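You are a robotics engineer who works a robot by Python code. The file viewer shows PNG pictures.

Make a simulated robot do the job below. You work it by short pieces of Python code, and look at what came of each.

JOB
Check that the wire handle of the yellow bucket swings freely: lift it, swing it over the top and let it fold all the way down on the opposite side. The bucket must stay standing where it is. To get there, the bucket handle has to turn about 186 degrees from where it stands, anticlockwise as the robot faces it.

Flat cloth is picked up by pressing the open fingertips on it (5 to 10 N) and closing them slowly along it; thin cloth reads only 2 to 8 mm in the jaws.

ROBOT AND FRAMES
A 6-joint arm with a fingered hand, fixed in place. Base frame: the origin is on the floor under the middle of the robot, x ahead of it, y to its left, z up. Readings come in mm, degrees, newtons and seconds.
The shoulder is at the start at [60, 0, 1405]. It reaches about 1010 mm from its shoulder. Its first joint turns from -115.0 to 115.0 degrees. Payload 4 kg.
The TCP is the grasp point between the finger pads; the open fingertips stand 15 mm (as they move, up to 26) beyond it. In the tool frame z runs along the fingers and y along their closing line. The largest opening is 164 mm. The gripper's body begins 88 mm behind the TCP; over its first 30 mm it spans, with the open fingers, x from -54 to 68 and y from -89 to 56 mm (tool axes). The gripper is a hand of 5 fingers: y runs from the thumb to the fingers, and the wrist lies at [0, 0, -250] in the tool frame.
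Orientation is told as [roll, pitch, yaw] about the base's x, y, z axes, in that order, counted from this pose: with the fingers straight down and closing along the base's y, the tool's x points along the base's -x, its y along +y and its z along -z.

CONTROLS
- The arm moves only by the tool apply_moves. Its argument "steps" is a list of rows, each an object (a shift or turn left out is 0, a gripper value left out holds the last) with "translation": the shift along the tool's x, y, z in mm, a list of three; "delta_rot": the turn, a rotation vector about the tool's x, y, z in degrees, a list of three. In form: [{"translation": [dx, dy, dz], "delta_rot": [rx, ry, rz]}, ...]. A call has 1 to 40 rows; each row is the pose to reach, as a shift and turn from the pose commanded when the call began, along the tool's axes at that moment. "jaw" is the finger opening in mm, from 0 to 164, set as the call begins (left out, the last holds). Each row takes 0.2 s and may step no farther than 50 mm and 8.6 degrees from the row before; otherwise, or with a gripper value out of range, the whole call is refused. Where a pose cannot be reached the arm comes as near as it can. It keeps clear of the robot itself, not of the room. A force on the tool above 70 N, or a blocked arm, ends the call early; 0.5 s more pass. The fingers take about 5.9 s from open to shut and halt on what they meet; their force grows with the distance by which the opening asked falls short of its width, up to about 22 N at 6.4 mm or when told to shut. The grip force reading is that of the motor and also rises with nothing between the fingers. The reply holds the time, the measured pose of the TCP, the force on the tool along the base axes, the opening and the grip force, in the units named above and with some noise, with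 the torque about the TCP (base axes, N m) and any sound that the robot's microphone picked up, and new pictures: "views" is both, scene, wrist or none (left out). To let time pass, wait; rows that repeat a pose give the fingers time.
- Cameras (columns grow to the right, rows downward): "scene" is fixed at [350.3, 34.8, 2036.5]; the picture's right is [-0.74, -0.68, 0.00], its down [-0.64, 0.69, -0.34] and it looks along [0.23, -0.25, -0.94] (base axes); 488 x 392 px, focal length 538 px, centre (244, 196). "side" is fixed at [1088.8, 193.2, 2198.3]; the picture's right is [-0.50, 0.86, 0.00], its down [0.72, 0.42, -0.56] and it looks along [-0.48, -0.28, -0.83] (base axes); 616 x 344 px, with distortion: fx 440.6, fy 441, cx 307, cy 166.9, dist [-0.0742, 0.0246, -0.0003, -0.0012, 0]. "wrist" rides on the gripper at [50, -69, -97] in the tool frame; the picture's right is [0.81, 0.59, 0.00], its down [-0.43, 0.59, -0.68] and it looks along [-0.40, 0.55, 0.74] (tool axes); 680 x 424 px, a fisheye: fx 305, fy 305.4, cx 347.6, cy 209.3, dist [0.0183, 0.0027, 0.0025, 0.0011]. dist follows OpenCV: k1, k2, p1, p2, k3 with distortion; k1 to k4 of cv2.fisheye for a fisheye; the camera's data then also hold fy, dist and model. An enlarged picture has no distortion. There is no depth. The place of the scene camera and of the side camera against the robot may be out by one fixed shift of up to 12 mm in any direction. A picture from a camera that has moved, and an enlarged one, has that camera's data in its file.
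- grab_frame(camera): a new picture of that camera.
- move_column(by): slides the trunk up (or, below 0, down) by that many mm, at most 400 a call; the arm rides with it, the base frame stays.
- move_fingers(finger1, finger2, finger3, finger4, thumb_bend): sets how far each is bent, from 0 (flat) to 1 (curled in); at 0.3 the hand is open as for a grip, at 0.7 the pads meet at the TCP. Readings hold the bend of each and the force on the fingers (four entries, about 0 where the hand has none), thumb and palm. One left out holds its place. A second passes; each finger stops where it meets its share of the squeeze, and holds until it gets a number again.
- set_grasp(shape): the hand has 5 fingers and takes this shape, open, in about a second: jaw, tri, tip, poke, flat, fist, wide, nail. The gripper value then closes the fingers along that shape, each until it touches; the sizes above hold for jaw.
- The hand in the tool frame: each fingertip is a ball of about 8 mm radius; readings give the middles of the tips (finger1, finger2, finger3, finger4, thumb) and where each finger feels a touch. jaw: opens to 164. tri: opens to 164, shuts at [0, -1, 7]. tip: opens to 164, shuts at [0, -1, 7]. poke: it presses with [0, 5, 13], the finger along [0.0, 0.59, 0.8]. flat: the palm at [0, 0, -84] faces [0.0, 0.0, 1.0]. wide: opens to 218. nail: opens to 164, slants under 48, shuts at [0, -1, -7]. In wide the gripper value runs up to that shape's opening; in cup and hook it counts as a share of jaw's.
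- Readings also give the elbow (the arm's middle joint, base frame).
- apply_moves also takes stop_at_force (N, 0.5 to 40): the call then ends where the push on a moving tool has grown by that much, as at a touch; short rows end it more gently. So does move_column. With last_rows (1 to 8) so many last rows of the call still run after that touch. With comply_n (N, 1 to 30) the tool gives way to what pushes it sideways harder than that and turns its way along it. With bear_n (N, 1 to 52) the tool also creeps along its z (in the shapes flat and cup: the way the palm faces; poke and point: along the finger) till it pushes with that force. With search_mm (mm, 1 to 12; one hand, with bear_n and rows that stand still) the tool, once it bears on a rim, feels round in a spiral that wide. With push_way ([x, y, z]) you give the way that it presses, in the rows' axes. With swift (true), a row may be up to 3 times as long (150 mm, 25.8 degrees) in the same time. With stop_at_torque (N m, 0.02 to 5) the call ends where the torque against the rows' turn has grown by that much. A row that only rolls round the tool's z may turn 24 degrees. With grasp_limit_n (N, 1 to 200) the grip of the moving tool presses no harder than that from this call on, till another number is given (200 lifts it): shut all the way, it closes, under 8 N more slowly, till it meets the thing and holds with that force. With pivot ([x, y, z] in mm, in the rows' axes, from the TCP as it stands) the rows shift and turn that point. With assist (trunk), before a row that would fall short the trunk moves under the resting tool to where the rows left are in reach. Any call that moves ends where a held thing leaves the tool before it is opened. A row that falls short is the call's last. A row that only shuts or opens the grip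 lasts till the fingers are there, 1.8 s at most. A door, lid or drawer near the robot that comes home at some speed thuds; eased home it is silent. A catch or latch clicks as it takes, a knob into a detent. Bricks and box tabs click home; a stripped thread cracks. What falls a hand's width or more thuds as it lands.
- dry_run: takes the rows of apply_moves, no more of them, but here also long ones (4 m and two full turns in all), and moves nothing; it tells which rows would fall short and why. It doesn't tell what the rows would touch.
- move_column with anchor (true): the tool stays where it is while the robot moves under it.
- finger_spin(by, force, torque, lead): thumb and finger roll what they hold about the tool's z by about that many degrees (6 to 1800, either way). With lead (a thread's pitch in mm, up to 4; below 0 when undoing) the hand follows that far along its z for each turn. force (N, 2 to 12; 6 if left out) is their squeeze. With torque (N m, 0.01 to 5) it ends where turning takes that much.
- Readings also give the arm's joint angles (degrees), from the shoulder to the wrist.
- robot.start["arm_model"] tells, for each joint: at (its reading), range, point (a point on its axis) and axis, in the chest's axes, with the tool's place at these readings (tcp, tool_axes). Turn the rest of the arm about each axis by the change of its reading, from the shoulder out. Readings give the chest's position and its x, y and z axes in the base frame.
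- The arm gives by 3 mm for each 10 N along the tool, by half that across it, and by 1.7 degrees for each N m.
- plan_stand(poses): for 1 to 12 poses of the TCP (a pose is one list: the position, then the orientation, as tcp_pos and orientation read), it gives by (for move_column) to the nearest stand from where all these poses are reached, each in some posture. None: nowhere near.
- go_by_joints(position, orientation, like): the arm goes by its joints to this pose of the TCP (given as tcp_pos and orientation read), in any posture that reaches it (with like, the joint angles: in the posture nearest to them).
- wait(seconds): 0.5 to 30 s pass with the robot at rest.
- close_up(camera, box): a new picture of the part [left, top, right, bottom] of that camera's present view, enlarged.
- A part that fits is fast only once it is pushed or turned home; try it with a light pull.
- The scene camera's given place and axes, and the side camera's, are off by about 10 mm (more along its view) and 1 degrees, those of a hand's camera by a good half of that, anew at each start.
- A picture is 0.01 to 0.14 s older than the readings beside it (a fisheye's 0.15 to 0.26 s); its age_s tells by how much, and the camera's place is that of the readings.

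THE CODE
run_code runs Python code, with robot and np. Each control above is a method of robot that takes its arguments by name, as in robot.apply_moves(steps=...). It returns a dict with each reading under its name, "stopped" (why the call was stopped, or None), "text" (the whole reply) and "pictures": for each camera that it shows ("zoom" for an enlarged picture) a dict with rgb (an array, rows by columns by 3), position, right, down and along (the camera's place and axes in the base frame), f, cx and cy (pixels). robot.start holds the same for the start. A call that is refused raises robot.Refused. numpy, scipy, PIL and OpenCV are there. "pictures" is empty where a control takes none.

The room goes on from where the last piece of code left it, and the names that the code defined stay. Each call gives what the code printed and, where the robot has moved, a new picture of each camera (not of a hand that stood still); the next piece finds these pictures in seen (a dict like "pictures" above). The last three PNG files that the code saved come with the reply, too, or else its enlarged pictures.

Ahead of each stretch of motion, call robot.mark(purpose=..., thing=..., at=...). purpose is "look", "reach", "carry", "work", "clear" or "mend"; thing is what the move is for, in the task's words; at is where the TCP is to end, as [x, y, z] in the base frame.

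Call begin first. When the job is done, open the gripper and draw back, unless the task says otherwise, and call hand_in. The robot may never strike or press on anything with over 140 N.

Request:
begin()

```text
The code runs in /workdir/runs/start0.
time: 0.0
tcp_pos: [413.8, -432.9, 1368.9]
orientation: [-0.1, 0.1, 0.1]
contact_force: [-0.2, 0.7, -0.8]
wrist_torque: [-0.01, 0.0, -0.02]
finger_gap: 164.0
grip_force: 0.1
shape: jaw
bend: [0.3, 0.3, 0.3, 0.3, 0.3]
finger forces: [0.1, 0.1, 0.0, 0.1, 0.0, 0.1]
fingertips: [[85.0, -27.9, 7.6], [53.4, 72.4, 6.6], [-52.5, 73.0, 7.7], [-85.8, -28.1, 7.4], [0.5, -90.5, 7.6]]
joint angles: [50.8, 21.3, 0.0, 88.3, 0.0, 70.4, -140.9]
elbow: [162.9, -128.7, 1716.0]
trunk travel left (down, up): [-933.0, 57.0]
chest position: [1.2, -1.3, 1404.2]
chest axes: [[1.0, 0.0002, -0.0009], [-0.0002, 1.0, 0.0006], [0.0009, -0.0006, 1.0]]
at 0 s; pictures: scene, wrist, side
```

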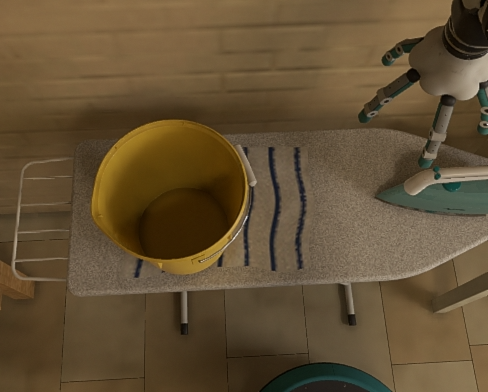

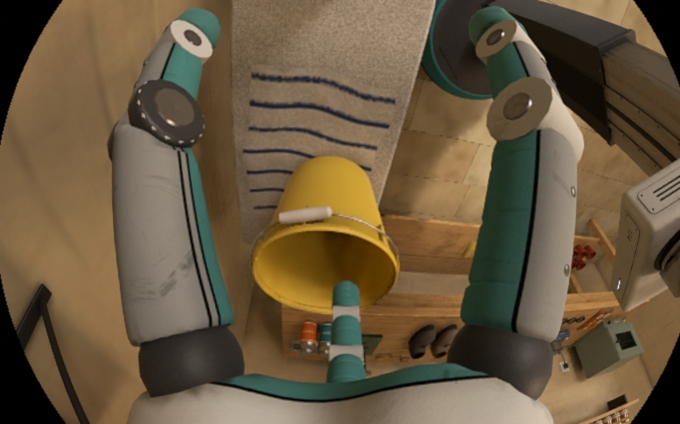

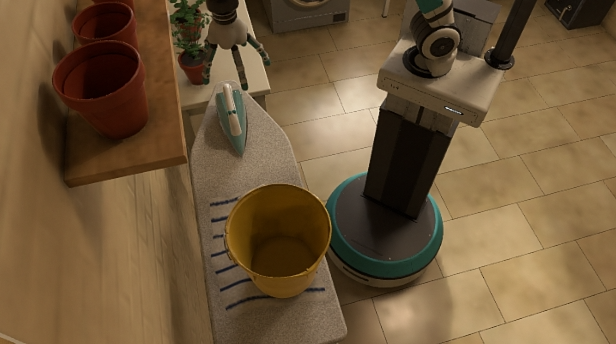

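```python
from PIL import Image
import cv2, json
print(robot.start.keys())
print(robot.start['arm_model'])
for k,v in robot.start['pictures'].items():
    print(k,{a:b for a,b in v.items() if a!='rgb'})
z1=robot.close_up(camera='scene',box=[80,105,280,290])['pictures']['zoom']
z2=robot.close_up(camera='side',box=[205,170,345,310])['pictures']['zoom']
z3=robot.close_up(camera='wrist',box=[235,140,415,320])['pictures']['zoom']
for i,z in enumerate([z1,z2,z3]):
    print(z['rgb'].shape,{a:b for a,b in z.items() if a!='rgb'})
    Image.fromarray(z['rgb']).save(f'z{i+1}.png')
```

```text
dict_keys(['stopped', 'text', 'time', 'tcp_pos', 'orientation', 'contact_force', 'wrist_torque', 'finger_gap', 'grip_force', 'shape', 'bend', 'finger forces', 'fingertips', 'joint angles', 'elbow', 'trunk travel left (down, up)', 'chest position', 'chest axes', 'pictures', 'arm_model'])
{'at': [50.81, 21.31, 0.0, 88.34, 0.0, 70.36, -140.9], 'range': [[-112.0, 112.0], [-18.0, 155.0], [0.0, 0.0], [2.0, 147.0], [-164.0, 164.0], [-81.0, 81.0], [-172.0, 172.0]], 'point': [[58.9, 0.8, -99.6], [58.8, 0.9, 0.4], [83.0, -28.8, 99.0], [162.5, -126.4, 315.0], [247.7, -231.0, 308.3], [411.4, -431.7, 216.2], [411.4, -431.7, 146.2]], 'axis': [[0.0009, -0.0006, -1.0], [0.7751, 0.6319, 0.0003], [0.0, 0.0, 0.0], [0.7751, 0.6319, 0.0003], [0.5954, -0.7301, -0.3353], [0.7751, 0.6319, 0.0003], [0.0008, -0.0005, -1.0]], 'slides': [False, False, False, False, False, False, False], 'tcp': [411.6, -431.8, -33.8], 'tool_axes': [[-1.0, -0.0015, -0.0008], [-0.0015, 1.0, -0.0005], [0.0008, -0.0005, -1.0]]}
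scene {'position': array([ 350.3,   34.8, 2036.5]), 'right': array([-0.736 , -0.6769,  0.    ]), 'down': array([-0.6357,  0.6912, -0.3437]), 'along': array([ 0.2327, -0.253 , -0.9391]), 'f': 538.5, 'cx': 244.0, 'cy': 196.0, 'age_s': 0.032}
wrist {'position': array([ 364.3, -503.1, 1466.5]), 'right': array([-0.8093,  0.5874,  0.0014]), 'down': array([0.4324, 0.594 , 0.6785]), 'along': array([ 0.3977,  0.5497, -0.7347]), 'f': 305.0, 'cx': 347.6, 'cy': 209.3, 'fy': 305.4, 'dist': array([0.0183, 0.0027, 0.0025, 0.0011]), 'model': 'fisheye', 'age_s': 0.199}
side {'position': array([1088.8,  193.2, 2198.3]), 'right': array([-0.5035,  0.864 ,  0.    ]), 'down': array([ 0.7153,  0.4169, -0.5609]), 'along': array([-0.4846, -0.2824, -0.8279]), 'f': 440.6, 'cx': 307.0, 'cy': 166.9, 'fy': 441.0, 'dist': array([-0.0742,  0.0246, -0.0003, -0.0012,  0.    ]), 'model': 'radial', 'age_s': 0.021}
(392, 488, 3) {'position': array([ 350.3,   34.8, 2036.5]), 'right': array([-0.736 , -0.6769,  0.    ]), 'down': array([-0.6357,  0.6912, -0.3437]), 'along': array([ 0.2327, -0.253 , -0.9391]), 'f': 1141.0, 'cx': 379.6, 'cy': 192.8, 'age_s': 0.032}
(346, 616, 3) {'position': array([1088.8,  193.2, 2198.3]), 'right': array([-0.5035,  0.864 ,  0.    ]), 'down': array([ 0.7153,  0.4169, -0.5609]), 'along': array([-0.4846, -0.2824, -0.8279]), 'f': 1079.0, 'cx': 387.1, 'cy': -7.7, 'age_s': 0.021}
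(680, 680, 3) {'position': array([ 364.3, -503.1, 1466.5]), 'right': array([-0.8093,  0.5874,  0.0014]), 'down': array([0.4324, 0.594 , 0.6785]), 'along': array([ 0.3977,  0.5497, -0.7347]), 'f': 1065.8, 'cx': 429.9, 'cy': 257.3, 'age_s': 0.199}
at 0 s; pictures: z1.png, z2.png, z3.png
```

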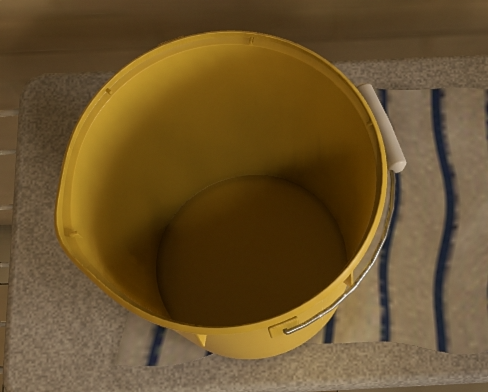

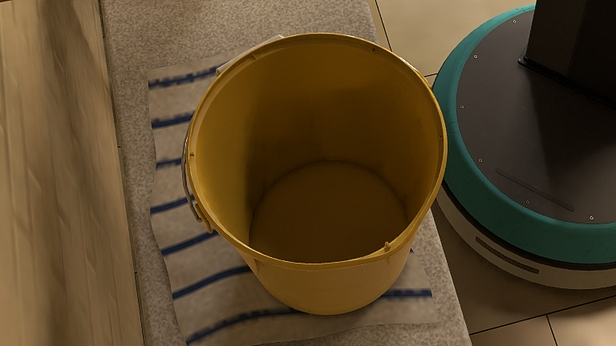

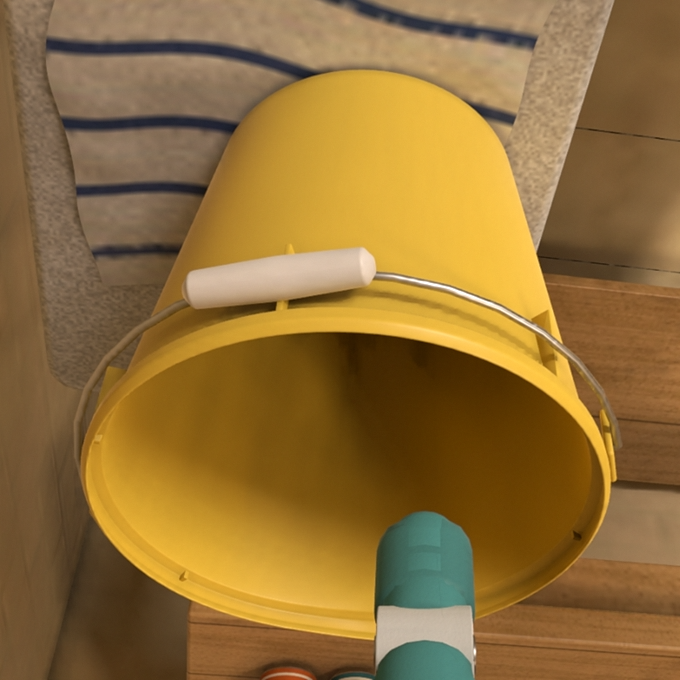

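```python
def zoom(cam,box,name=None,s=2):
    z=robot.close_up(camera=cam,box=box)['pictures']['zoom']
    if name:
        im=Image.fromarray(z['rgb']); im=im.resize((int(im.width*s),int(im.height*s)),Image.LANCZOS); im.save(name)
    print(cam,z['rgb'].shape,z['f'],z['cx'],z['cy'])
    return z
s1=zoom('scene',[205,130,287,196],'a.png')
s2=zoom('scene',[175,215,257,281],'b.png')
s3=zoom('side',[205,175,315,265],'c.png')
```

```text
scene (392, 488, 3) 3198.4 232.1 392.0
scene (392, 488, 3) 3198.4 410.3 -112.8
side (346, 616, 3) 1685.1 488.7 -31.1
at 0 s; pictures: a.png, b.png, c.png
```

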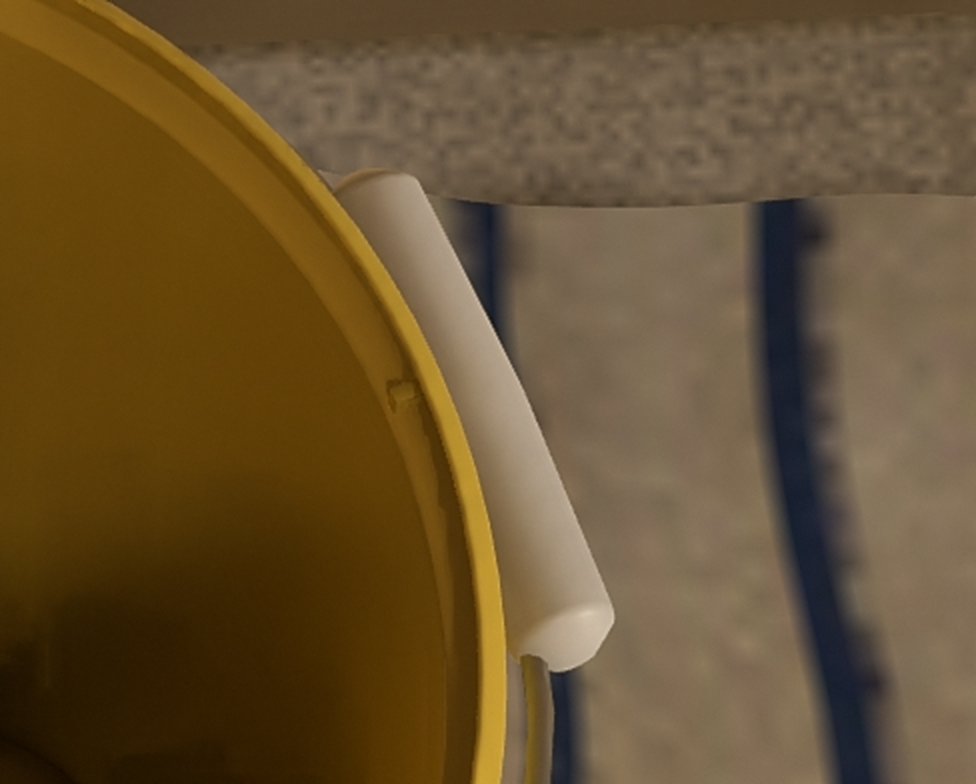

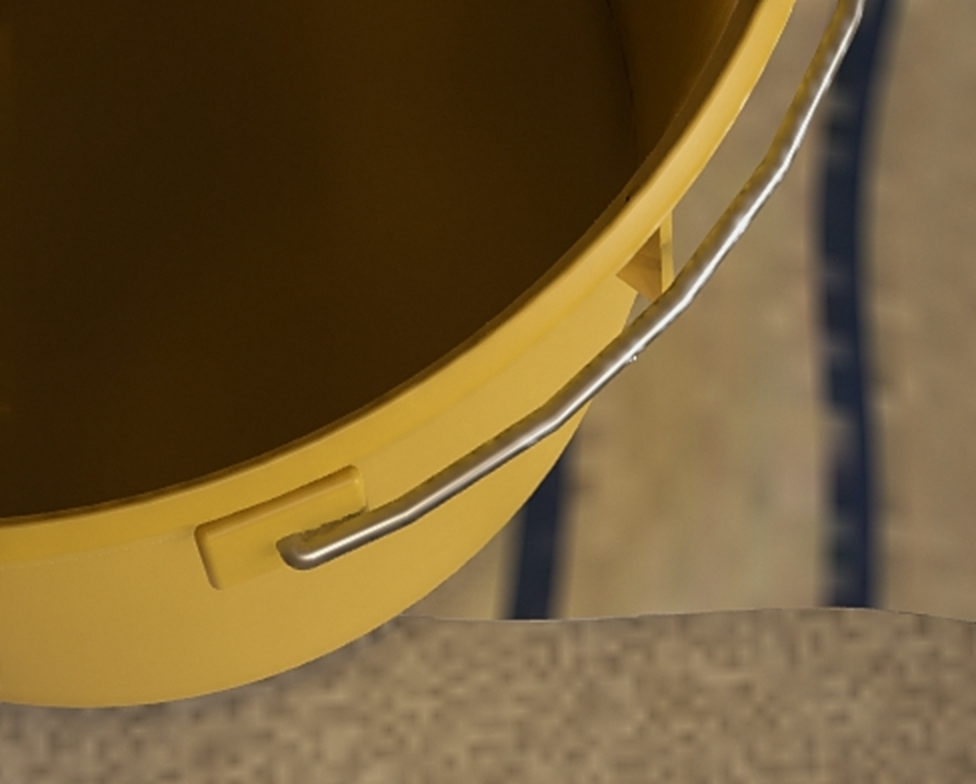

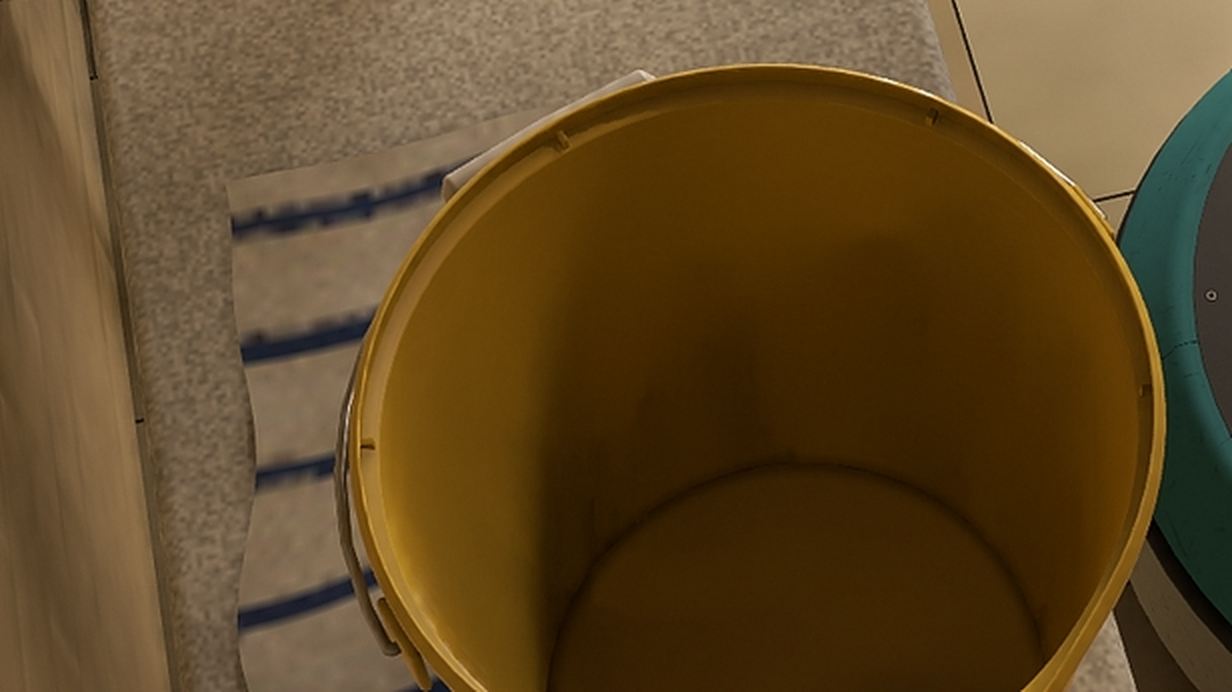

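```python
w1=zoom('wrist',[270,180,345,255],'a.png',1.5)
w2=zoom('wrist',[340,205,415,280],'b.png',1.5)
s4=zoom('side',[215,215,340,285],'c.png',2)
def ray(z,u,v):
    d=z['along']+z['right']*(u-z['cx'])/z['f']+z['down']*(v-z['cy'])/z['f']
    return np.array(z['position'],float),d/np.linalg.norm(d)
def tri(rs):
    A=np.zeros((3,3));b=np.zeros(3)
    for p,d in rs:
        M=np.eye(3)-np.outer(d,d);A+=M;b+=M@p
    x=np.linalg.solve(A,b)
    return x.round(1),[round(float(np.linalg.norm(np.cross(x-p,d))),1) for p,d in rs]
def proj(z,P):
    P=np.atleast_2d(P)-z['position']
    return np.c_[z['cx']+z['f']*(P@z['right'])/(P@z['along']),z['cy']+z['f']*(P@z['down'])/(P@z['along'])]
print('grip near',tri([ray(s1,562/2,632/2),ray(z3,370,267),ray(s3,645/2,88/2)]))
print('grip far',tri([ray(s1,373/2,195/2),ray(z3,187,290),ray(s3,455/2,195/2)]))
print('near pivot',tri([ray(s2,298/2,556/2),ray(z3,619,445)]))
print('nub',tri([ray(s1,402/2,392/2),ray(s3,562/2,138/2)]))
print('nub2',tri([ray(z1,251,39),ray(s3,367/2,443/2),ray(z3,98,438)]))
print('nub3',tri([ray(z1,107,91),ray(z3,184,576)]))
print('nub4',tri([ray(s3,1146/2,390/2),ray(z3,578,536)]))
```

```text
wrist (680, 680, 3) 2536.7 682.7 269.6
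wrist (680, 680, 3) 2536.7 82.6 54.8
side (346, 616, 3) 2155.6 453.2 -235.5
grip near (array([ 581.3, -247.1, 1114.8]), [5.8, 3.2, 4.7])
grip far (array([ 655.8, -283.6, 1114.2]), [6.3, 5.7, 5.0])
near pivot (array([ 552.2,  -71.4, 1116.5]), [0.1, 0.1])
nub (array([ 622.7, -249.9, 1142. ]), [3.2, 3.2])
nub2 (array([ 756.9, -245.1, 1129.5]), [5.7, 4.0, 3.7])
nub3 (array([ 821.3, -120.8, 1122.6]), [3.1, 3.1])
nub4 (array([ 602.6,  -25.3, 1130.3]), [3.4, 3.4])
at 0 s; pictures: a.png, b.png, c.png
```

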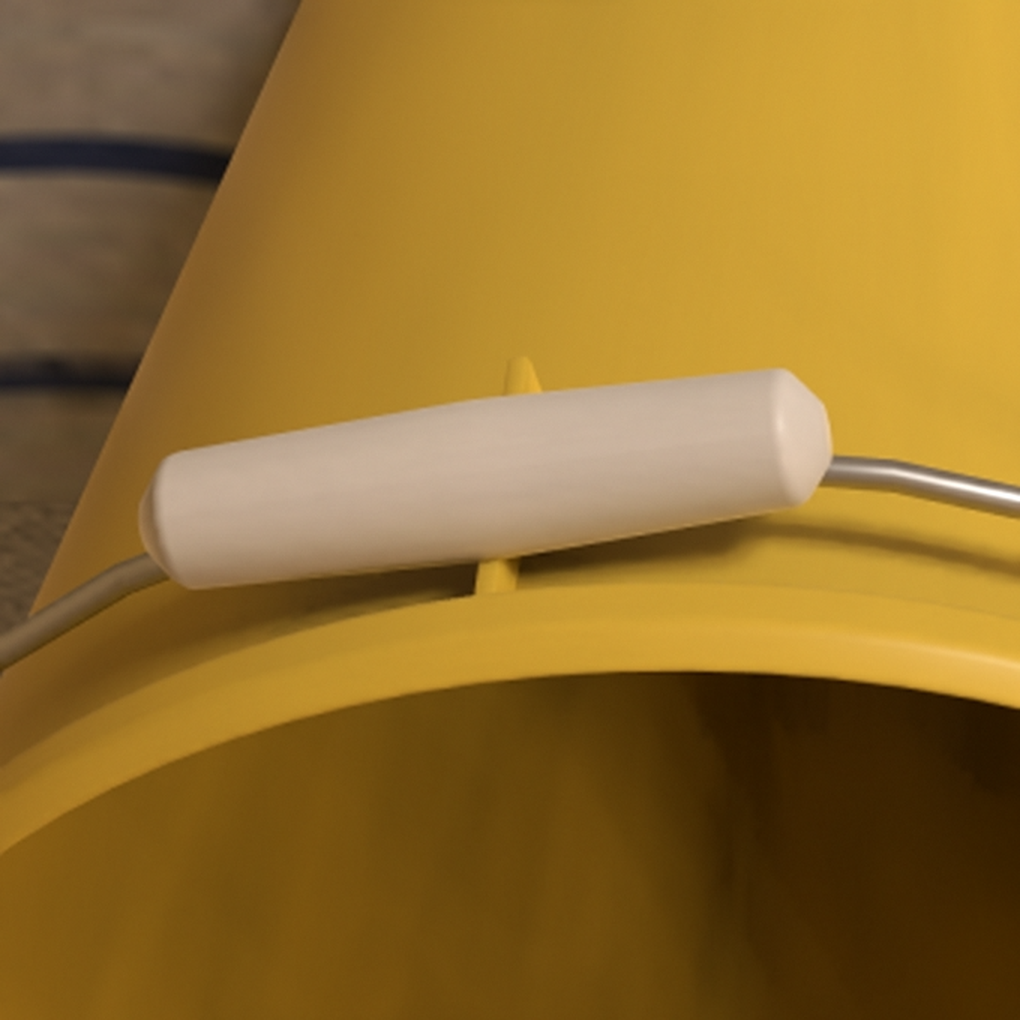

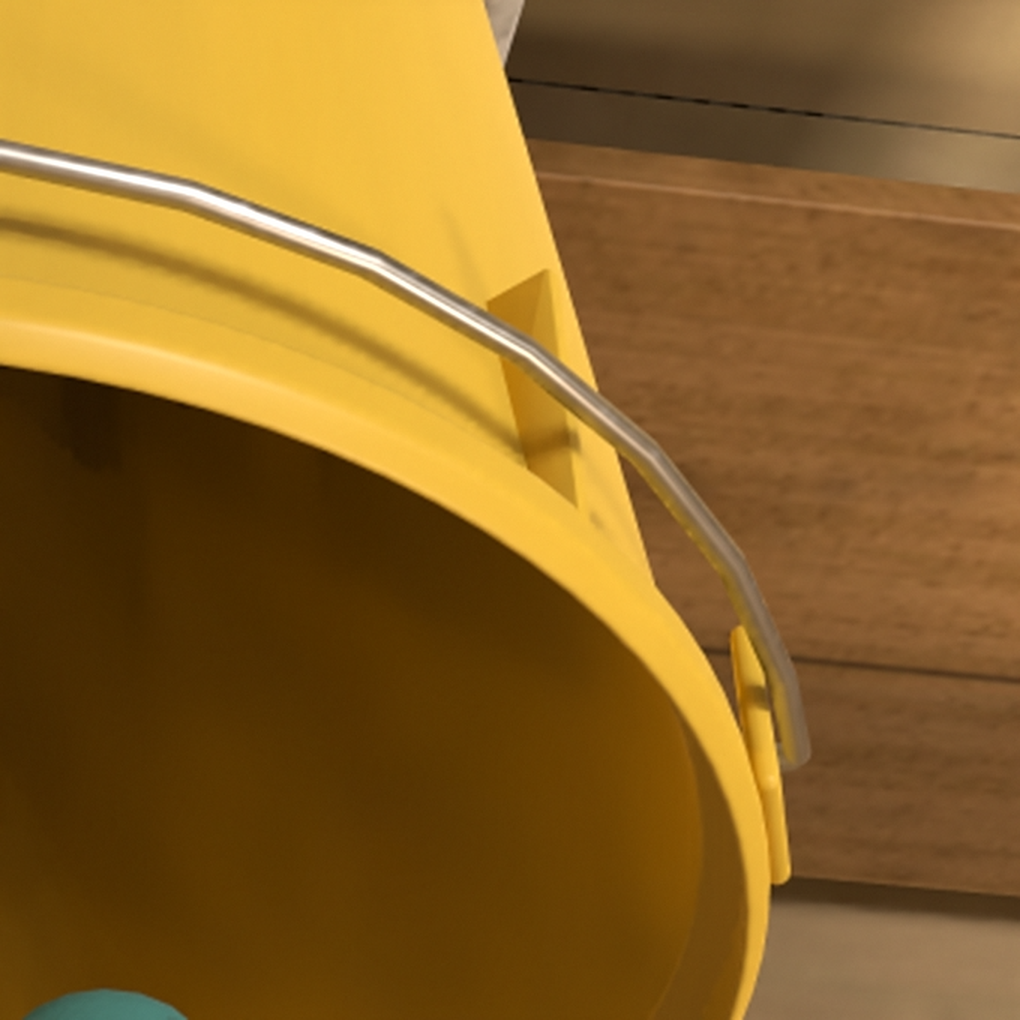

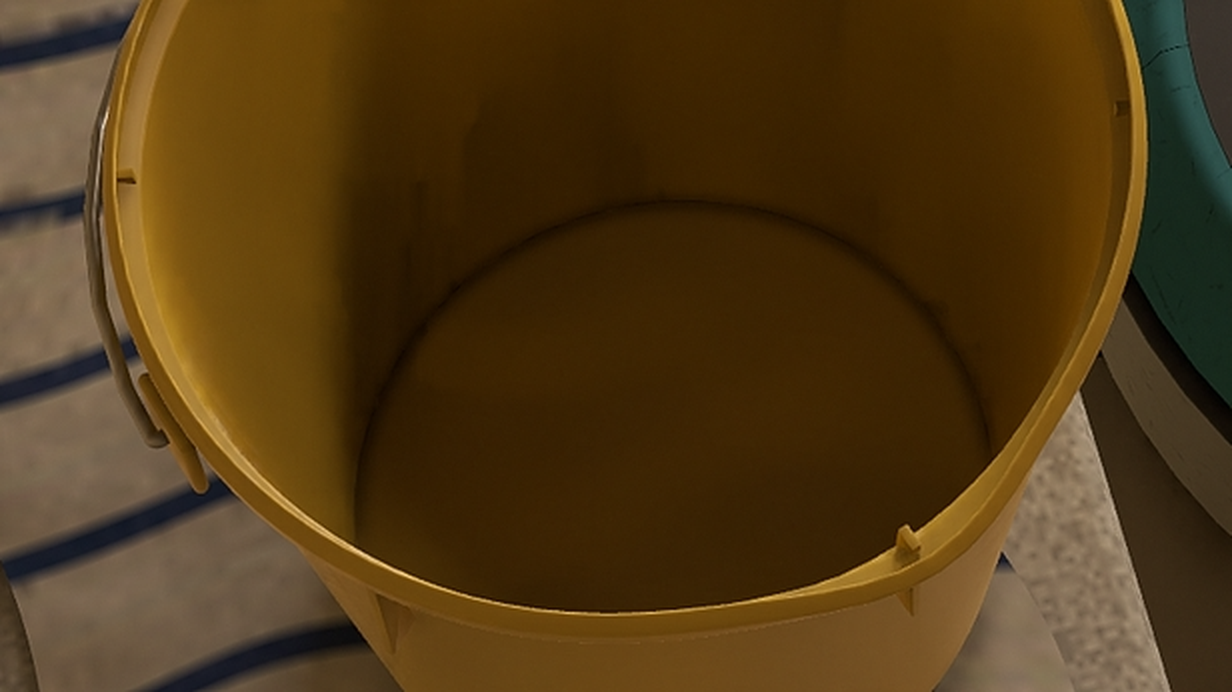

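```python
s5=zoom('scene',[340,20,488,180],'a.png',2)
s6=zoom('side',[180,0,300,100],'b.png',2)
s7=zoom('scene',[85,170,185,280],'c.png',2)
```

```text
scene (392, 488, 3) 1319.3 -109.8 431.2
side (346, 616, 3) 1492.2 537.9 573.0
scene (392, 488, 3) 1919.0 632.4 92.7
at 0 s; pictures: a.png, b.png, c.png
```

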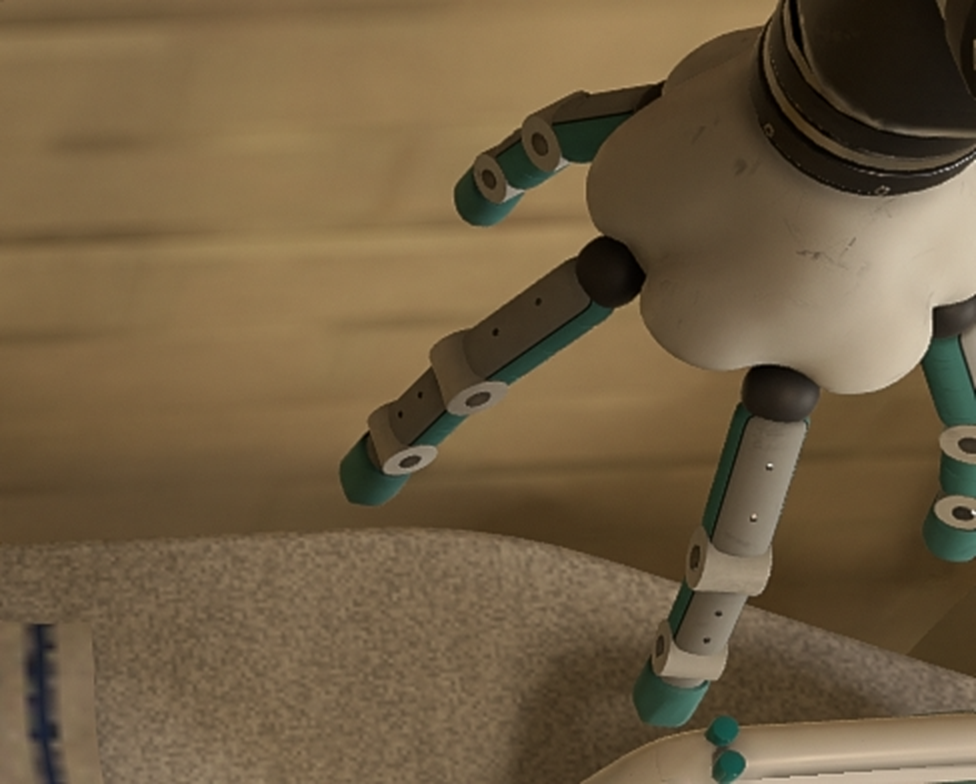

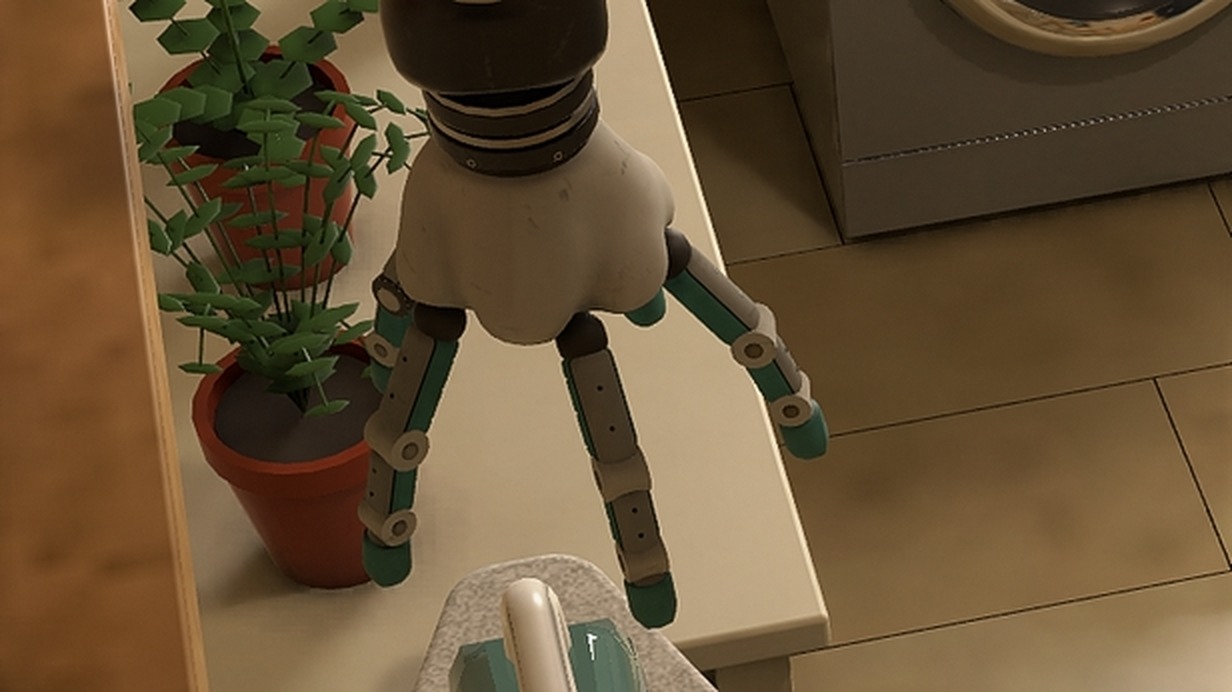

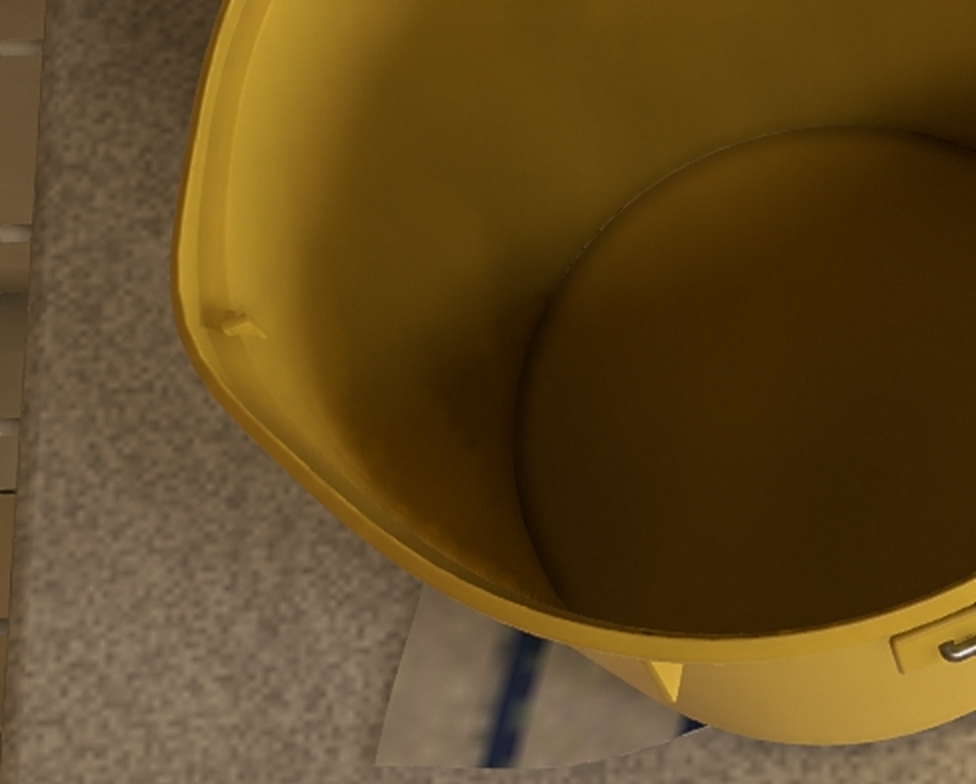

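```python
from scipy.spatial.transform import Rotation as Rot
from scipy.optimize import least_squares
R0=np.diag([-1.,1,-1])
def ori2R(o): return Rot.from_euler('xyz',o,degrees=True).as_matrix()@R0
def R2ori(R): return Rot.from_matrix(R@R0.T).as_euler('xyz',degrees=True)
st=robot.start
Rs=ori2R(st['orientation']); Ps=np.array(st['tcp_pos'])
ang=np.radians([-18,54,126,198,270]); tipsT=np.c_[90*np.cos(ang),90*np.sin(ang),7*np.ones(5)]
tipsW=Ps+tipsT@Rs.T
print((proj(s5,tipsW)*2).round(),(proj(s6,tipsW)*2).round())
for z in (z1,s1,s2,s5,s7): z['cam']=0
for z in (z2,s3,s4,s6): z['cam']=1
for z in (z3,w1,w2): z['cam']=2
def corr(z,e):
    M=np.c_[z['right'],z['down'],z['along']]
    M2=M@Rot.from_rotvec(np.radians(e[3:])).as_matrix()
    q=dict(z); q['position']=z['position']+M@e[:3]; q['right'],q['down'],q['along']=M2.T
    return q
names=['cx','cy','cz','yaw','rn','zn','wp','R','th','L','rr','zr']
x0=np.r_[680,-133,1116,-26,130,12,143,148,-3,42,134,18,np.zeros(18)]
def frame(x):
    y=np.radians(x[3]); return x[:3],np.array([np.cos(y),np.sin(y),0]),np.array([-np.sin(y),np.cos(y),0]),np.array([0,0,1.])
def pt(x,n):
    C,a,b,k=frame(x)
    if isinstance(n,np.ndarray): return n
    if n[0]=='n':
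        t=np.radians(60*int(n[1])); return C+x[4]*(-b*np.cos(t)+a*np.sin(t))+k*x[5]
    if n=='pn': return C-a*x[6]
    if n=='pf': return C+a*x[6]
    t=np.radians(x[8]); G=C+x[7]*(-b*np.cos(t)+k*np.sin(t))
    if n=='gn': return G-a*x[9]
    if n=='gf': return G+a*x[9]
    if n=='gm': return G
obs=[(s1,'n0',402/2,394/2,2),(s3,'n0',562/2,139/2,1.5),(z1,'n1',251,39,1),(s3,'n1',367/2,443/2,1),(z3,'n1',98,438,1.5),
(z1,'n2',107,91,1),(z3,'n2',184,576,1.5),(s3,'n4',1146/2,390/2,1),(z3,'n4',578,536,1.5),(s3,'n5',934/2,117/2,1.5),
(s2,'pn',299/2,557/2,2),(w2,'pn',798/1.5,757/1.5,3),(s4,'pf',153/2,441/2,1.5),
(w1,'gn',790/1.5,438/1.5,3),(w1,'gf',182/1.5,520/1.5,3),(s1,'gn',558/2,630/2,3),(s1,'gf',367/2,203/2,4),
(s5,tipsW[3],484/2,200/2,3),(s5,tipsW[2],368/2,478/2,3),(s5,tipsW[1],664/2,700/2,3),(s5,tipsW[0],951/2,535/2,3),
(s6,tipsW[2],387/2,564/2,2),(s6,tipsW[1],653/2,605/2,2),(s6,tipsW[0],806/2,438/2,2),(s6,tipsW[4],646/2,305/2,2)]
# top edge of rim (near side inner silhouette)
rim=[(s2,u/2,v/2,2) for u,v in [(0,519),(200,478),(400,387),(560,268),(700,102)]]+[(w1,u/1.5,v/1.5,2) for u,v in [(0,853),(200,757),(400,700),(700,672),(1000,705)]]+[(s4,u/2,v/2,2) for u,v in [(400,572),(500,600),(620,612),(700,607)]]+[(s7,u/2,v/2,2) for u,v in [(720,636),(850,620)]]
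def res(x):
    r=[]
    for z,n,u,v,s in obs:
        q=corr(z,x[12+6*z['cam']:18+6*z['cam']]); r+=list((proj(q,pt(x,n))[0]-[u,v])/s)
    for z,u,v,s in rim:
        q=corr(z,x[12+6*z['cam']:18+6*z['cam']]); p,d=ray(q,u,v); t=(x[2]+x[11]-p[2])/d[2]; P=p+t*d
        r.append((np.linalg.norm(P[:2]-x[:2])-x[10])/0.8)
    sig=np.r_[7,7,10,.6,.6,.6,7,7,10,.6,.6,.6,3,3,4,.35,.35,.35]
    return np.r_[r,x[12:30]/sig]
sol=least_squares(res,x0); X=sol.x
sd=np.sqrt(np.diag(np.linalg.inv(sol.jac.T@sol.jac)))
for n,v,s in zip(names,X,sd): print(n,round(v,1),round(s,1))
print(X[12:].reshape(3,6).round(2)); print(sol.fun.round(1))
```

```text
[[1012.  523.]
 [ 711.  691.]
 [ 411.  464.]
 [ 530.  180.]
 [ 886.  213.]] [[639. 313.]
 [799. 445.]
 [649. 610.]
 [388. 569.]
 [394. 383.]]
cx 651.0 2.2
cy -65.1 2.3
cz 1129.1 2.9
yaw -18.3 0.2
rn 144.5 0.8
zn 12.3 1.1
wp 154.5 1.0
R 154.4 1.0
th -4.4 0.5
L 43.5 0.5
rr 141.2 1.0
zr 14.8 1.4
[[  17.8    14.1  -114.68   -1.69   -1.6    -5.88]
 [ 115.07   24.49  -93.28    2.1    -2.65   -7.85]
 [  16.47    9.41  -16.22   -1.64    3.86   -4.83]]
[  0.5  -2.6   0.5   1.3  -1.6  -1.7  -2.1  -3.8  -1.4   3.7  -0.1  -0.1
   3.8  -0.4  -1.7   8.9   2.7   0.3  -0.7   5.    1.    0.    0.3  -1.4
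  -0.6  -3.1  -1.9  -0.4  -1.2   0.2  -0.5   1.   -1.3  -0.2   8.3   1.3
   4.5  -4.9  -5.3  -4.5  -5.5   3.   59.4  17.1  34.3 -25.6 -33.7 -17.7
 -51.7  24.3  -1.7  -1.6  -1.1   0.    1.6   1.9  -0.7  -0.7  -0.2  -0.3
   1.9   0.8   1.    1.8  -1.3  -1.5   2.5   2.  -11.5  -2.8  -2.7  -9.8
  16.4   3.5  -9.3   3.5  -4.4 -13.1   5.5   3.1  -4.1  -4.7  11.  -13.8]
at 0 s; pictures: none, as the robot has not moved
```

```python
obs=obs[:-4]+[(s6,tipsW[3],387/2,564/2,2),(s6,tipsW[2],653/2,605/2,2),(s6,tipsW[1],806/2,438/2,2),(s6,tipsW[0],646/2,305/2,2)]
sol=least_squares(res,x0); X=sol.x
sd=np.sqrt(np.diag(np.linalg.inv(sol.jac.T@sol.jac)))
for n,v,s in zip(names,X,sd): print(n,round(v,1),round(s,1))
print(X[12:].reshape(3,6).round(2)); print(sol.fun.round(1))
print(pt(X,'gm'))
```

```text
cx 676.8 2.1
cy -138.3 2.1
cz 1126.0 2.8
yaw -25.4 0.2
rn 134.0 0.8
zn 8.4 1.0
wp 145.2 0.9
R 144.1 1.0
th -3.3 0.5
L 40.2 0.5
rr 134.1 0.9
zr 18.8 1.4
[[-2.400e+00 -6.700e-01 -1.539e+01  1.300e-01  7.200e-01  3.400e-01]
 [ 9.900e-01 -9.000e-01  1.593e+01  1.000e-02 -2.400e-01 -8.000e-02]
 [ 2.270e+00  7.600e-01 -2.810e+00 -1.100e-01  1.500e-01 -1.000e-01]]
[ 0.3 -0.7 -0.1  0.2 -0.2  0.4 -0.   0.3 -1.2  0.3  1.3 -0.3  0.5 -0.
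  0.2  0.3 -0.6 -0.2 -1.1 -0.4 -1.   0.1  0.6  0.1  0.6  0.3  0.1 -0.1
  0.4  0.1  0.2 -0.1 -0.3 -0.4 -0.1 -0.1  0.1 -0.  -0.3 -0.3  0.4 -0.2
  0.7 -0.3  0.2  0.1  0.1 -0.  -0.1 -0.1 -0.6 -0.3 -0.2  0.2  0.5  0.9
 -0.6 -0.3  0.2  0.1  0.  -0.6  0.2  1.2 -0.3 -0.2 -0.3 -0.1 -1.5  0.2
  1.2  0.6  0.1 -0.1  1.6  0.  -0.4 -0.1  0.8  0.3 -0.7 -0.3  0.4 -0.3]
[ 615.16839647 -268.34829926 1117.86818327]
at 0 s; pictures: none, as the robot has not moved
```

```python
np.set_printoptions(suppress=True,precision=2)
def cc(z,x=None):
    x=X if x is None else x
    return corr(z,x[12+6*z['cam']:18+6*z['cam']])
sc=dict(st['pictures']['scene'],cam=0); sd_=dict(st['pictures']['side'],cam=1); wr=dict(st['pictures']['wrist'],cam=2)
def rayd(z,u,v):
    q=cc(z)
    if z.get('model'):
        K=np.array([[z['f'],0,z['cx']],[0,z['fy'],z['cy']],[0,0,1.]])
        p=np.array([[[u,v]]],float)
        n=(cv2.fisheye.undistortPoints(p,K,np.array(z['dist'])) if z['model']=='fisheye' else cv2.undistortPoints(p,K,np.array(z['dist'])))[0,0]
        d=q['along']+q['right']*n[0]+q['down']*n[1]; return q['position'],d/np.linalg.norm(d)
    return ray(q,u,v)
def onz(r,z): p,d=r; return p+d*(z-p[2])/d[2]
C,a,b,k=frame(X)
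def loc(P): return np.array([(P-C)@a,(P-C)@b,(P-C)@k])
print('cloth corner',tri([rayd(s3,227/2,183/2),rayd(sc,308,146),rayd(wr,252,65)]))
print('iron tip',tri([rayd(sc,375,197),rayd(sd_,241,157)]))
print('iron handle front',tri([rayd(sc,412,184),rayd(sd_,235,128)]))
for uv in [(0,158),(70,156)]: print('wall base scene',onz(rayd(sc,*uv),0))
for uv in [(95,80),(140,420),(165,690)]: print('wall base side',onz(rayd(s3,uv[0]/2,uv[1]/2),0))
print('spout',loc(onz(rayd(s7,178/2,315/2),C[2]+17)))
print('rim out',loc(onz(rayd(s1,447/2,385/2),C[2]+17)))
# grip diameter
G=pt(X,'gm'); d=(G-cc(w1)['position'])@cc(w1)['along']; print('grip dia',162/1.5*d/w1['f'],140/1.5*d/w1['f'],'wire',30/1.5*d/w1['f'])
am=st['arm_model']; chest=np.array(st['chest position'])
def fk(q,dz=0):
    T=np.eye(4); pts=[]
    for i in range(7):
        p=np.array(am['point'][i]); pts.append(T[:3,:3]@p+T[:3,3]+chest+[0,0,dz])
        ax=np.array(am['axis'][i])
        if np.linalg.norm(ax)<.5: continue
        R=Rot.from_rotvec(ax*np.radians(q[i]-am['at'][i])).as_matrix()
        M=np.eye(4);M[:3,:3]=R;M[:3,3]=p-R@p;T=T@M
    return T[:3,:3]@np.array(am['tcp'])+T[:3,3]+chest+[0,0,dz],T[:3,:3]@np.array(am['tool_axes']).T,pts
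def ik(P,R,q0,dz=0):
    idx=[0,1,3,4,5,6]
    def f(v):
        q=np.zeros(7);q[idx]=v;p,r,_=fk(q,dz)
        return np.r_[p-P,300*Rot.from_matrix(r@R.T).as_rotvec()]
    s=least_squares(f,np.array(q0)[idx]);q=np.zeros(7);q[idx]=s.x
    return q,np.linalg.norm(s.fun)
def toolR(phi,lean,sgn):
    # phi>0: the fingers point toward +b ; lean>0: fingers point toward +a ; sgn=+1: tool y along +b
    z=-k; y=sgn*b; x=np.cross(y,z); R=np.c_[x,y,z]
    return Rot.from_rotvec(a*np.radians(phi)).as_matrix()@Rot.from_rotvec(-b*np.radians(lean)).as_matrix()@R
def Gp(th,r=None):
    t=np.radians(th); return C+(X[7] if r is None else r)*(-b*np.cos(t)+k*np.sin(t))
for dz in (0,50):
  for lean in (0,20):
    for th,phi in [(-3,70),(-3,55),(-3,40),(30,40),(60,20),(90,0),(120,-20),(150,-40),(183,-40),(183,-55)]:
        q,e=ik(Gp(th),toolR(phi,lean,1),am['at'],dz); print(dz,lean,th,phi,q.round(0),round(e,1))
```

```text
cloth corner (array([ 602.7, -484. ,  883.8]), [1.6, 2.4, 1.7])
iron tip (array([ 402.7, -491.5,  880. ]), [0.1, 0.1])
iron handle front (array([ 357.7, -532. ,  970.7]), [3.5, 3.5])
wall base scene [1702.26   20.27    0.  ]
wall base scene [1495.05 -180.52    0.  ]
wall base side [  258.5  -1080.52     0.  ]
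wall base side [ 467.1  -871.96    0.  ]
wall base side [ 618.79 -730.32    0.  ]
spout [  4.35 146.41  17.  ]
rim out [  -5.03 -139.19   17.  ]
grip dia 20.759665762684126 17.940451893677636 wire 3.8443825486452083
0 0 -3 70 [  47.   74.    0.   61.   61.   90. -139.] 0.0
0 0 -3 55 [  44.   65.    0.   70.   53.   78. -136.] 0.0
0 0 -3 40 [  40.   58.    0.   76.   43.   66. -130.] 0.0
0 0 30 40 [  39.   49.    0.   79.   42.   69. -125.] 0.0
0 0 60 20 [  27.   38.    0.   82.   23.   62. -103.] 0.0
0 0 90 0 [ 13.  38.   0.  77.   0.  65. -77.] 0.0
0 0 120 -20 [ -0.  50.   0.  62. -18.  78. -59.] 0.0
0 0 150 -40 [ -9.  74.   0.  32. -32.  98. -53.] 0.0
0 0 183 -40 [-10.  91.   0.  12. -32. 101. -54.] 3.6
0 0 183 -55 [-13.  94.   0.  12. -43. 106. -53.] 30.3
0 20 -3 70 [  48.   64.    0.   85.   79.   75. -155.] 0.0
0 20 -3 55 [  46.   56.    0.   91.   73.   61. -155.] 0.0
0 20 -3 40 [  42.   49.    0.   97.   67.   47. -153.] 0.0
0 20 30 40 [  40.   39.    0.  100.   63.   49. -144.] 0.0
0 20 60 20 [  27.   27.    0.  103.   35.   35. -115.] 0.0
0 20 90 0 [ 11.  27.   0.  98.  -8.  36. -69.] 0.0
0 20 120 -20 [ -3.  38.   0.  86. -34.  53. -45.] 0.0
0 20 150 -40 [-13.  56.   0.  67. -46.  72. -38.] 0.0
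0 20 183 -40 [-14.  67.   0.  60. -47.  70. -35.] 0.0
0 20 183 -55 [-17.  78.   0.  45. -53.  86. -40.] 0.0
50 0 -3 70 [  47.   81.    0.   55.   61.   89. -140.] 0.0
50 0 -3 55 [  44.   71.    0.   66.   53.   76. -138.] 0.0
50 0 -3 40 [  40.   63.    0.   73.   44.   64. -132.] 0.0
50 0 30 40 [  39.   54.    0.   78.   43.   66. -128.] 0.0
50 0 60 20 [  27.   42.    0.   84.   24.   57. -105.] 0.0
50 0 90 0 [ 13.  42.   0.  79.   0.  59. -77.] 0.0
50 0 120 -20 [ -0.  53.   0.  64. -19.  73. -57.] 0.0
50 0 150 -40 [ -9.  79.   0.  30. -32.  96. -52.] 0.0
50 0 183 -40 [-10.  94.   0.  12. -32.  97. -52.] 9.7
50 0 183 -55 [-13.  97.   0.  12. -42. 103. -51.] 38.2
50 20 -3 70 [  48.   71.    0.   80.   79.   75. -157.] 0.0
50 20 -3 55 [  46.   62.    0.   88.   75.   60. -158.] 0.0
50 20 -3 40 [  42.   55.    0.   94.   71.   46. -158.] 0.0
50 20 30 40 [  40.   45.    0.   99.   67.   47. -150.] 0.0
50 20 60 20 [  27.   32.    0.  104.   41.   30. -121.] 0.0
50 20 90 0 [ 11.  31.   0.  99. -10.  31. -68.] 0.0
50 20 120 -20 [ -3.  42.   0.  86. -36.  49. -41.] 0.0
50 20 150 -40 [-13.  61.   0.  66. -47.  69. -35.] 0.0
50 20 183 -40 [-14.  73.   0.  57. -47.  69. -33.] 0.0
50 20 183 -55 [-17.  85.   0.  38. -53.  85. -39.] 0.0
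at 0 s; pictures: none, as the robot has not moved
```

```python
def tool(P): 
    t=(P-Ps)@Rs; return t.round(1),round(np.hypot(t[0],t[1]),1)
def onplane(r,P0,n): p,d=r; return p+d*((P0-p)@n)/(d@n)
# finger 3 (angle 126) and finger 2 (54): joint discs are ~9 mm off the finger plane
for nm,p1,p2 in [('base3',(610,271),(583,335)),('base2',(780,394),(668,253))]:
    P,e=tri([rayd(s5,p1[0]/2,p1[1]/2),rayd(s6,p2[0]/2,p2[1]/2)]); print(nm,tool(P),e)
for nm,p1,p2 in [('pip2',(696,556),(754,351)),('dip2',(660,646),(791,411))]:
    P,e=tri([rayd(s5,p1[0]/2,p1[1]/2),rayd(s6,p2[0]/2,p2[1]/2)]); t=(P-Ps)@Rs
    u=np.array([np.cos(ang[1]),np.sin(ang[1]),0]); print(nm,t@u,t@np.cross([0,0,1],u),t[2],e)
nw=np.array([0.70,-0.715,0]); W0=np.array([467,-872,0.])
S=onplane(rayd(sd_,68,186),W0,nw); print('shelf at wall',S)
for uv in [(187,163),(170,0)]:
    P=onz(rayd(sd_,*uv),S[2]); print('shelf front',P,P@nw)
print('bracket foot',onplane(rayd(wr,45,290),W0,nw))
for dz in (0,):
  for lean in (15,20,25,30):
    for th,phi in [(-3,70),(-3,60),(150,-45),(165,-50),(183,-50),(183,-60)]:
        q,e=ik(Gp(th)-15*a+(10*k if abs(th-90)>85 else 0),toolR(phi,lean,1),am['at'],dz); print(dz,lean,th,phi,q.round(0),round(e,1))
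```

```text
base3 (array([-26.8,  37.5, -89.4]), np.float64(46.1)) [0.1, 0.1]
base2 (array([ 27.2,  37. , -87.7]), np.float64(45.9)) [0.2, 0.2]
pip2 73.26460319112465 8.522294585215743 -46.74920763232065 [0.7, 0.7]
dip2 84.98960453721538 7.982151159438016 -15.052321531100091 [0.4, 0.4]
shelf at wall [ 943.28 -405.71 1505.21]
shelf front [ 790.02 -245.93 1505.21] 728.8539441829249
shelf front [ 415.   -611.2  1505.21] 727.5053863992429
bracket foot [ 819.93 -526.47 1350.91]
0 15 -3 70 [  49.   63.    0.   84.   73.   78. -152.] 0.0
0 15 -3 60 [  47.   57.    0.   88.   69.   69. -152.] 0.0
0 15 150 -45 [-14.  60.   0.  61. -45.  81. -41.] 0.0
0 15 165 -50 [-15.  69.   0.  52. -47.  86. -41.] 0.0
0 15 183 -50 [-16.  74.   0.  48. -47.  85. -40.] 0.0
0 15 183 -60 [-17.  83.   0.  35. -53.  96. -44.] 0.0
0 20 -3 70 [  49.   61.    0.   89.   78.   75. -156.] 0.0
0 20 -3 60 [  47.   56.    0.   93.   75.   66. -157.] 0.0
0 20 150 -45 [-14.  57.   0.  68. -49.  76. -37.] 0.0
0 20 165 -50 [-16.  66.   0.  60. -51.  80. -37.] 0.0
0 20 183 -50 [-17.  70.   0.  56. -51.  80. -36.] 0.0
0 20 183 -60 [-18.  78.   0.  46. -56.  90. -40.] 0.0
0 25 -3 70 [  49.   60.    0.   94.   84.   73. -161.] 0.0
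0 25 -3 60 [  47.   54.    0.   97.   82.   64. -162.] 0.0
0 25 150 -45 [-15.  55.   0.  73. -53.  71. -33.] 0.0
0 25 165 -50 [-17.  63.   0.  66. -55.  76. -33.] 0.0
0 25 183 -50 [-17.  67.   0.  63. -55.  75. -31.] 0.0
0 25 183 -60 [-19.  74.   0.  55. -59.  85. -35.] 0.0
0 30 -3 70 [  49.   58.    0.   98.   90.   71. -165.] 0.0
0 30 -3 60 [  47.   53.    0.  102.   89.   62. -168.] 0.0
0 30 150 -45 [-16.  53.   0.  79. -59.  67. -28.] 0.0
0 30 165 -50 [-18.  60.   0.  72. -60.  72. -28.] 0.0
0 30 183 -50 [-18.  65.   0.  69. -61.  71. -27.] 0.0
0 30 183 -60 [-19.  71.   0.  62. -64.  80. -31.] 0.0
at 0 s; pictures: none, as the robot has not moved
```

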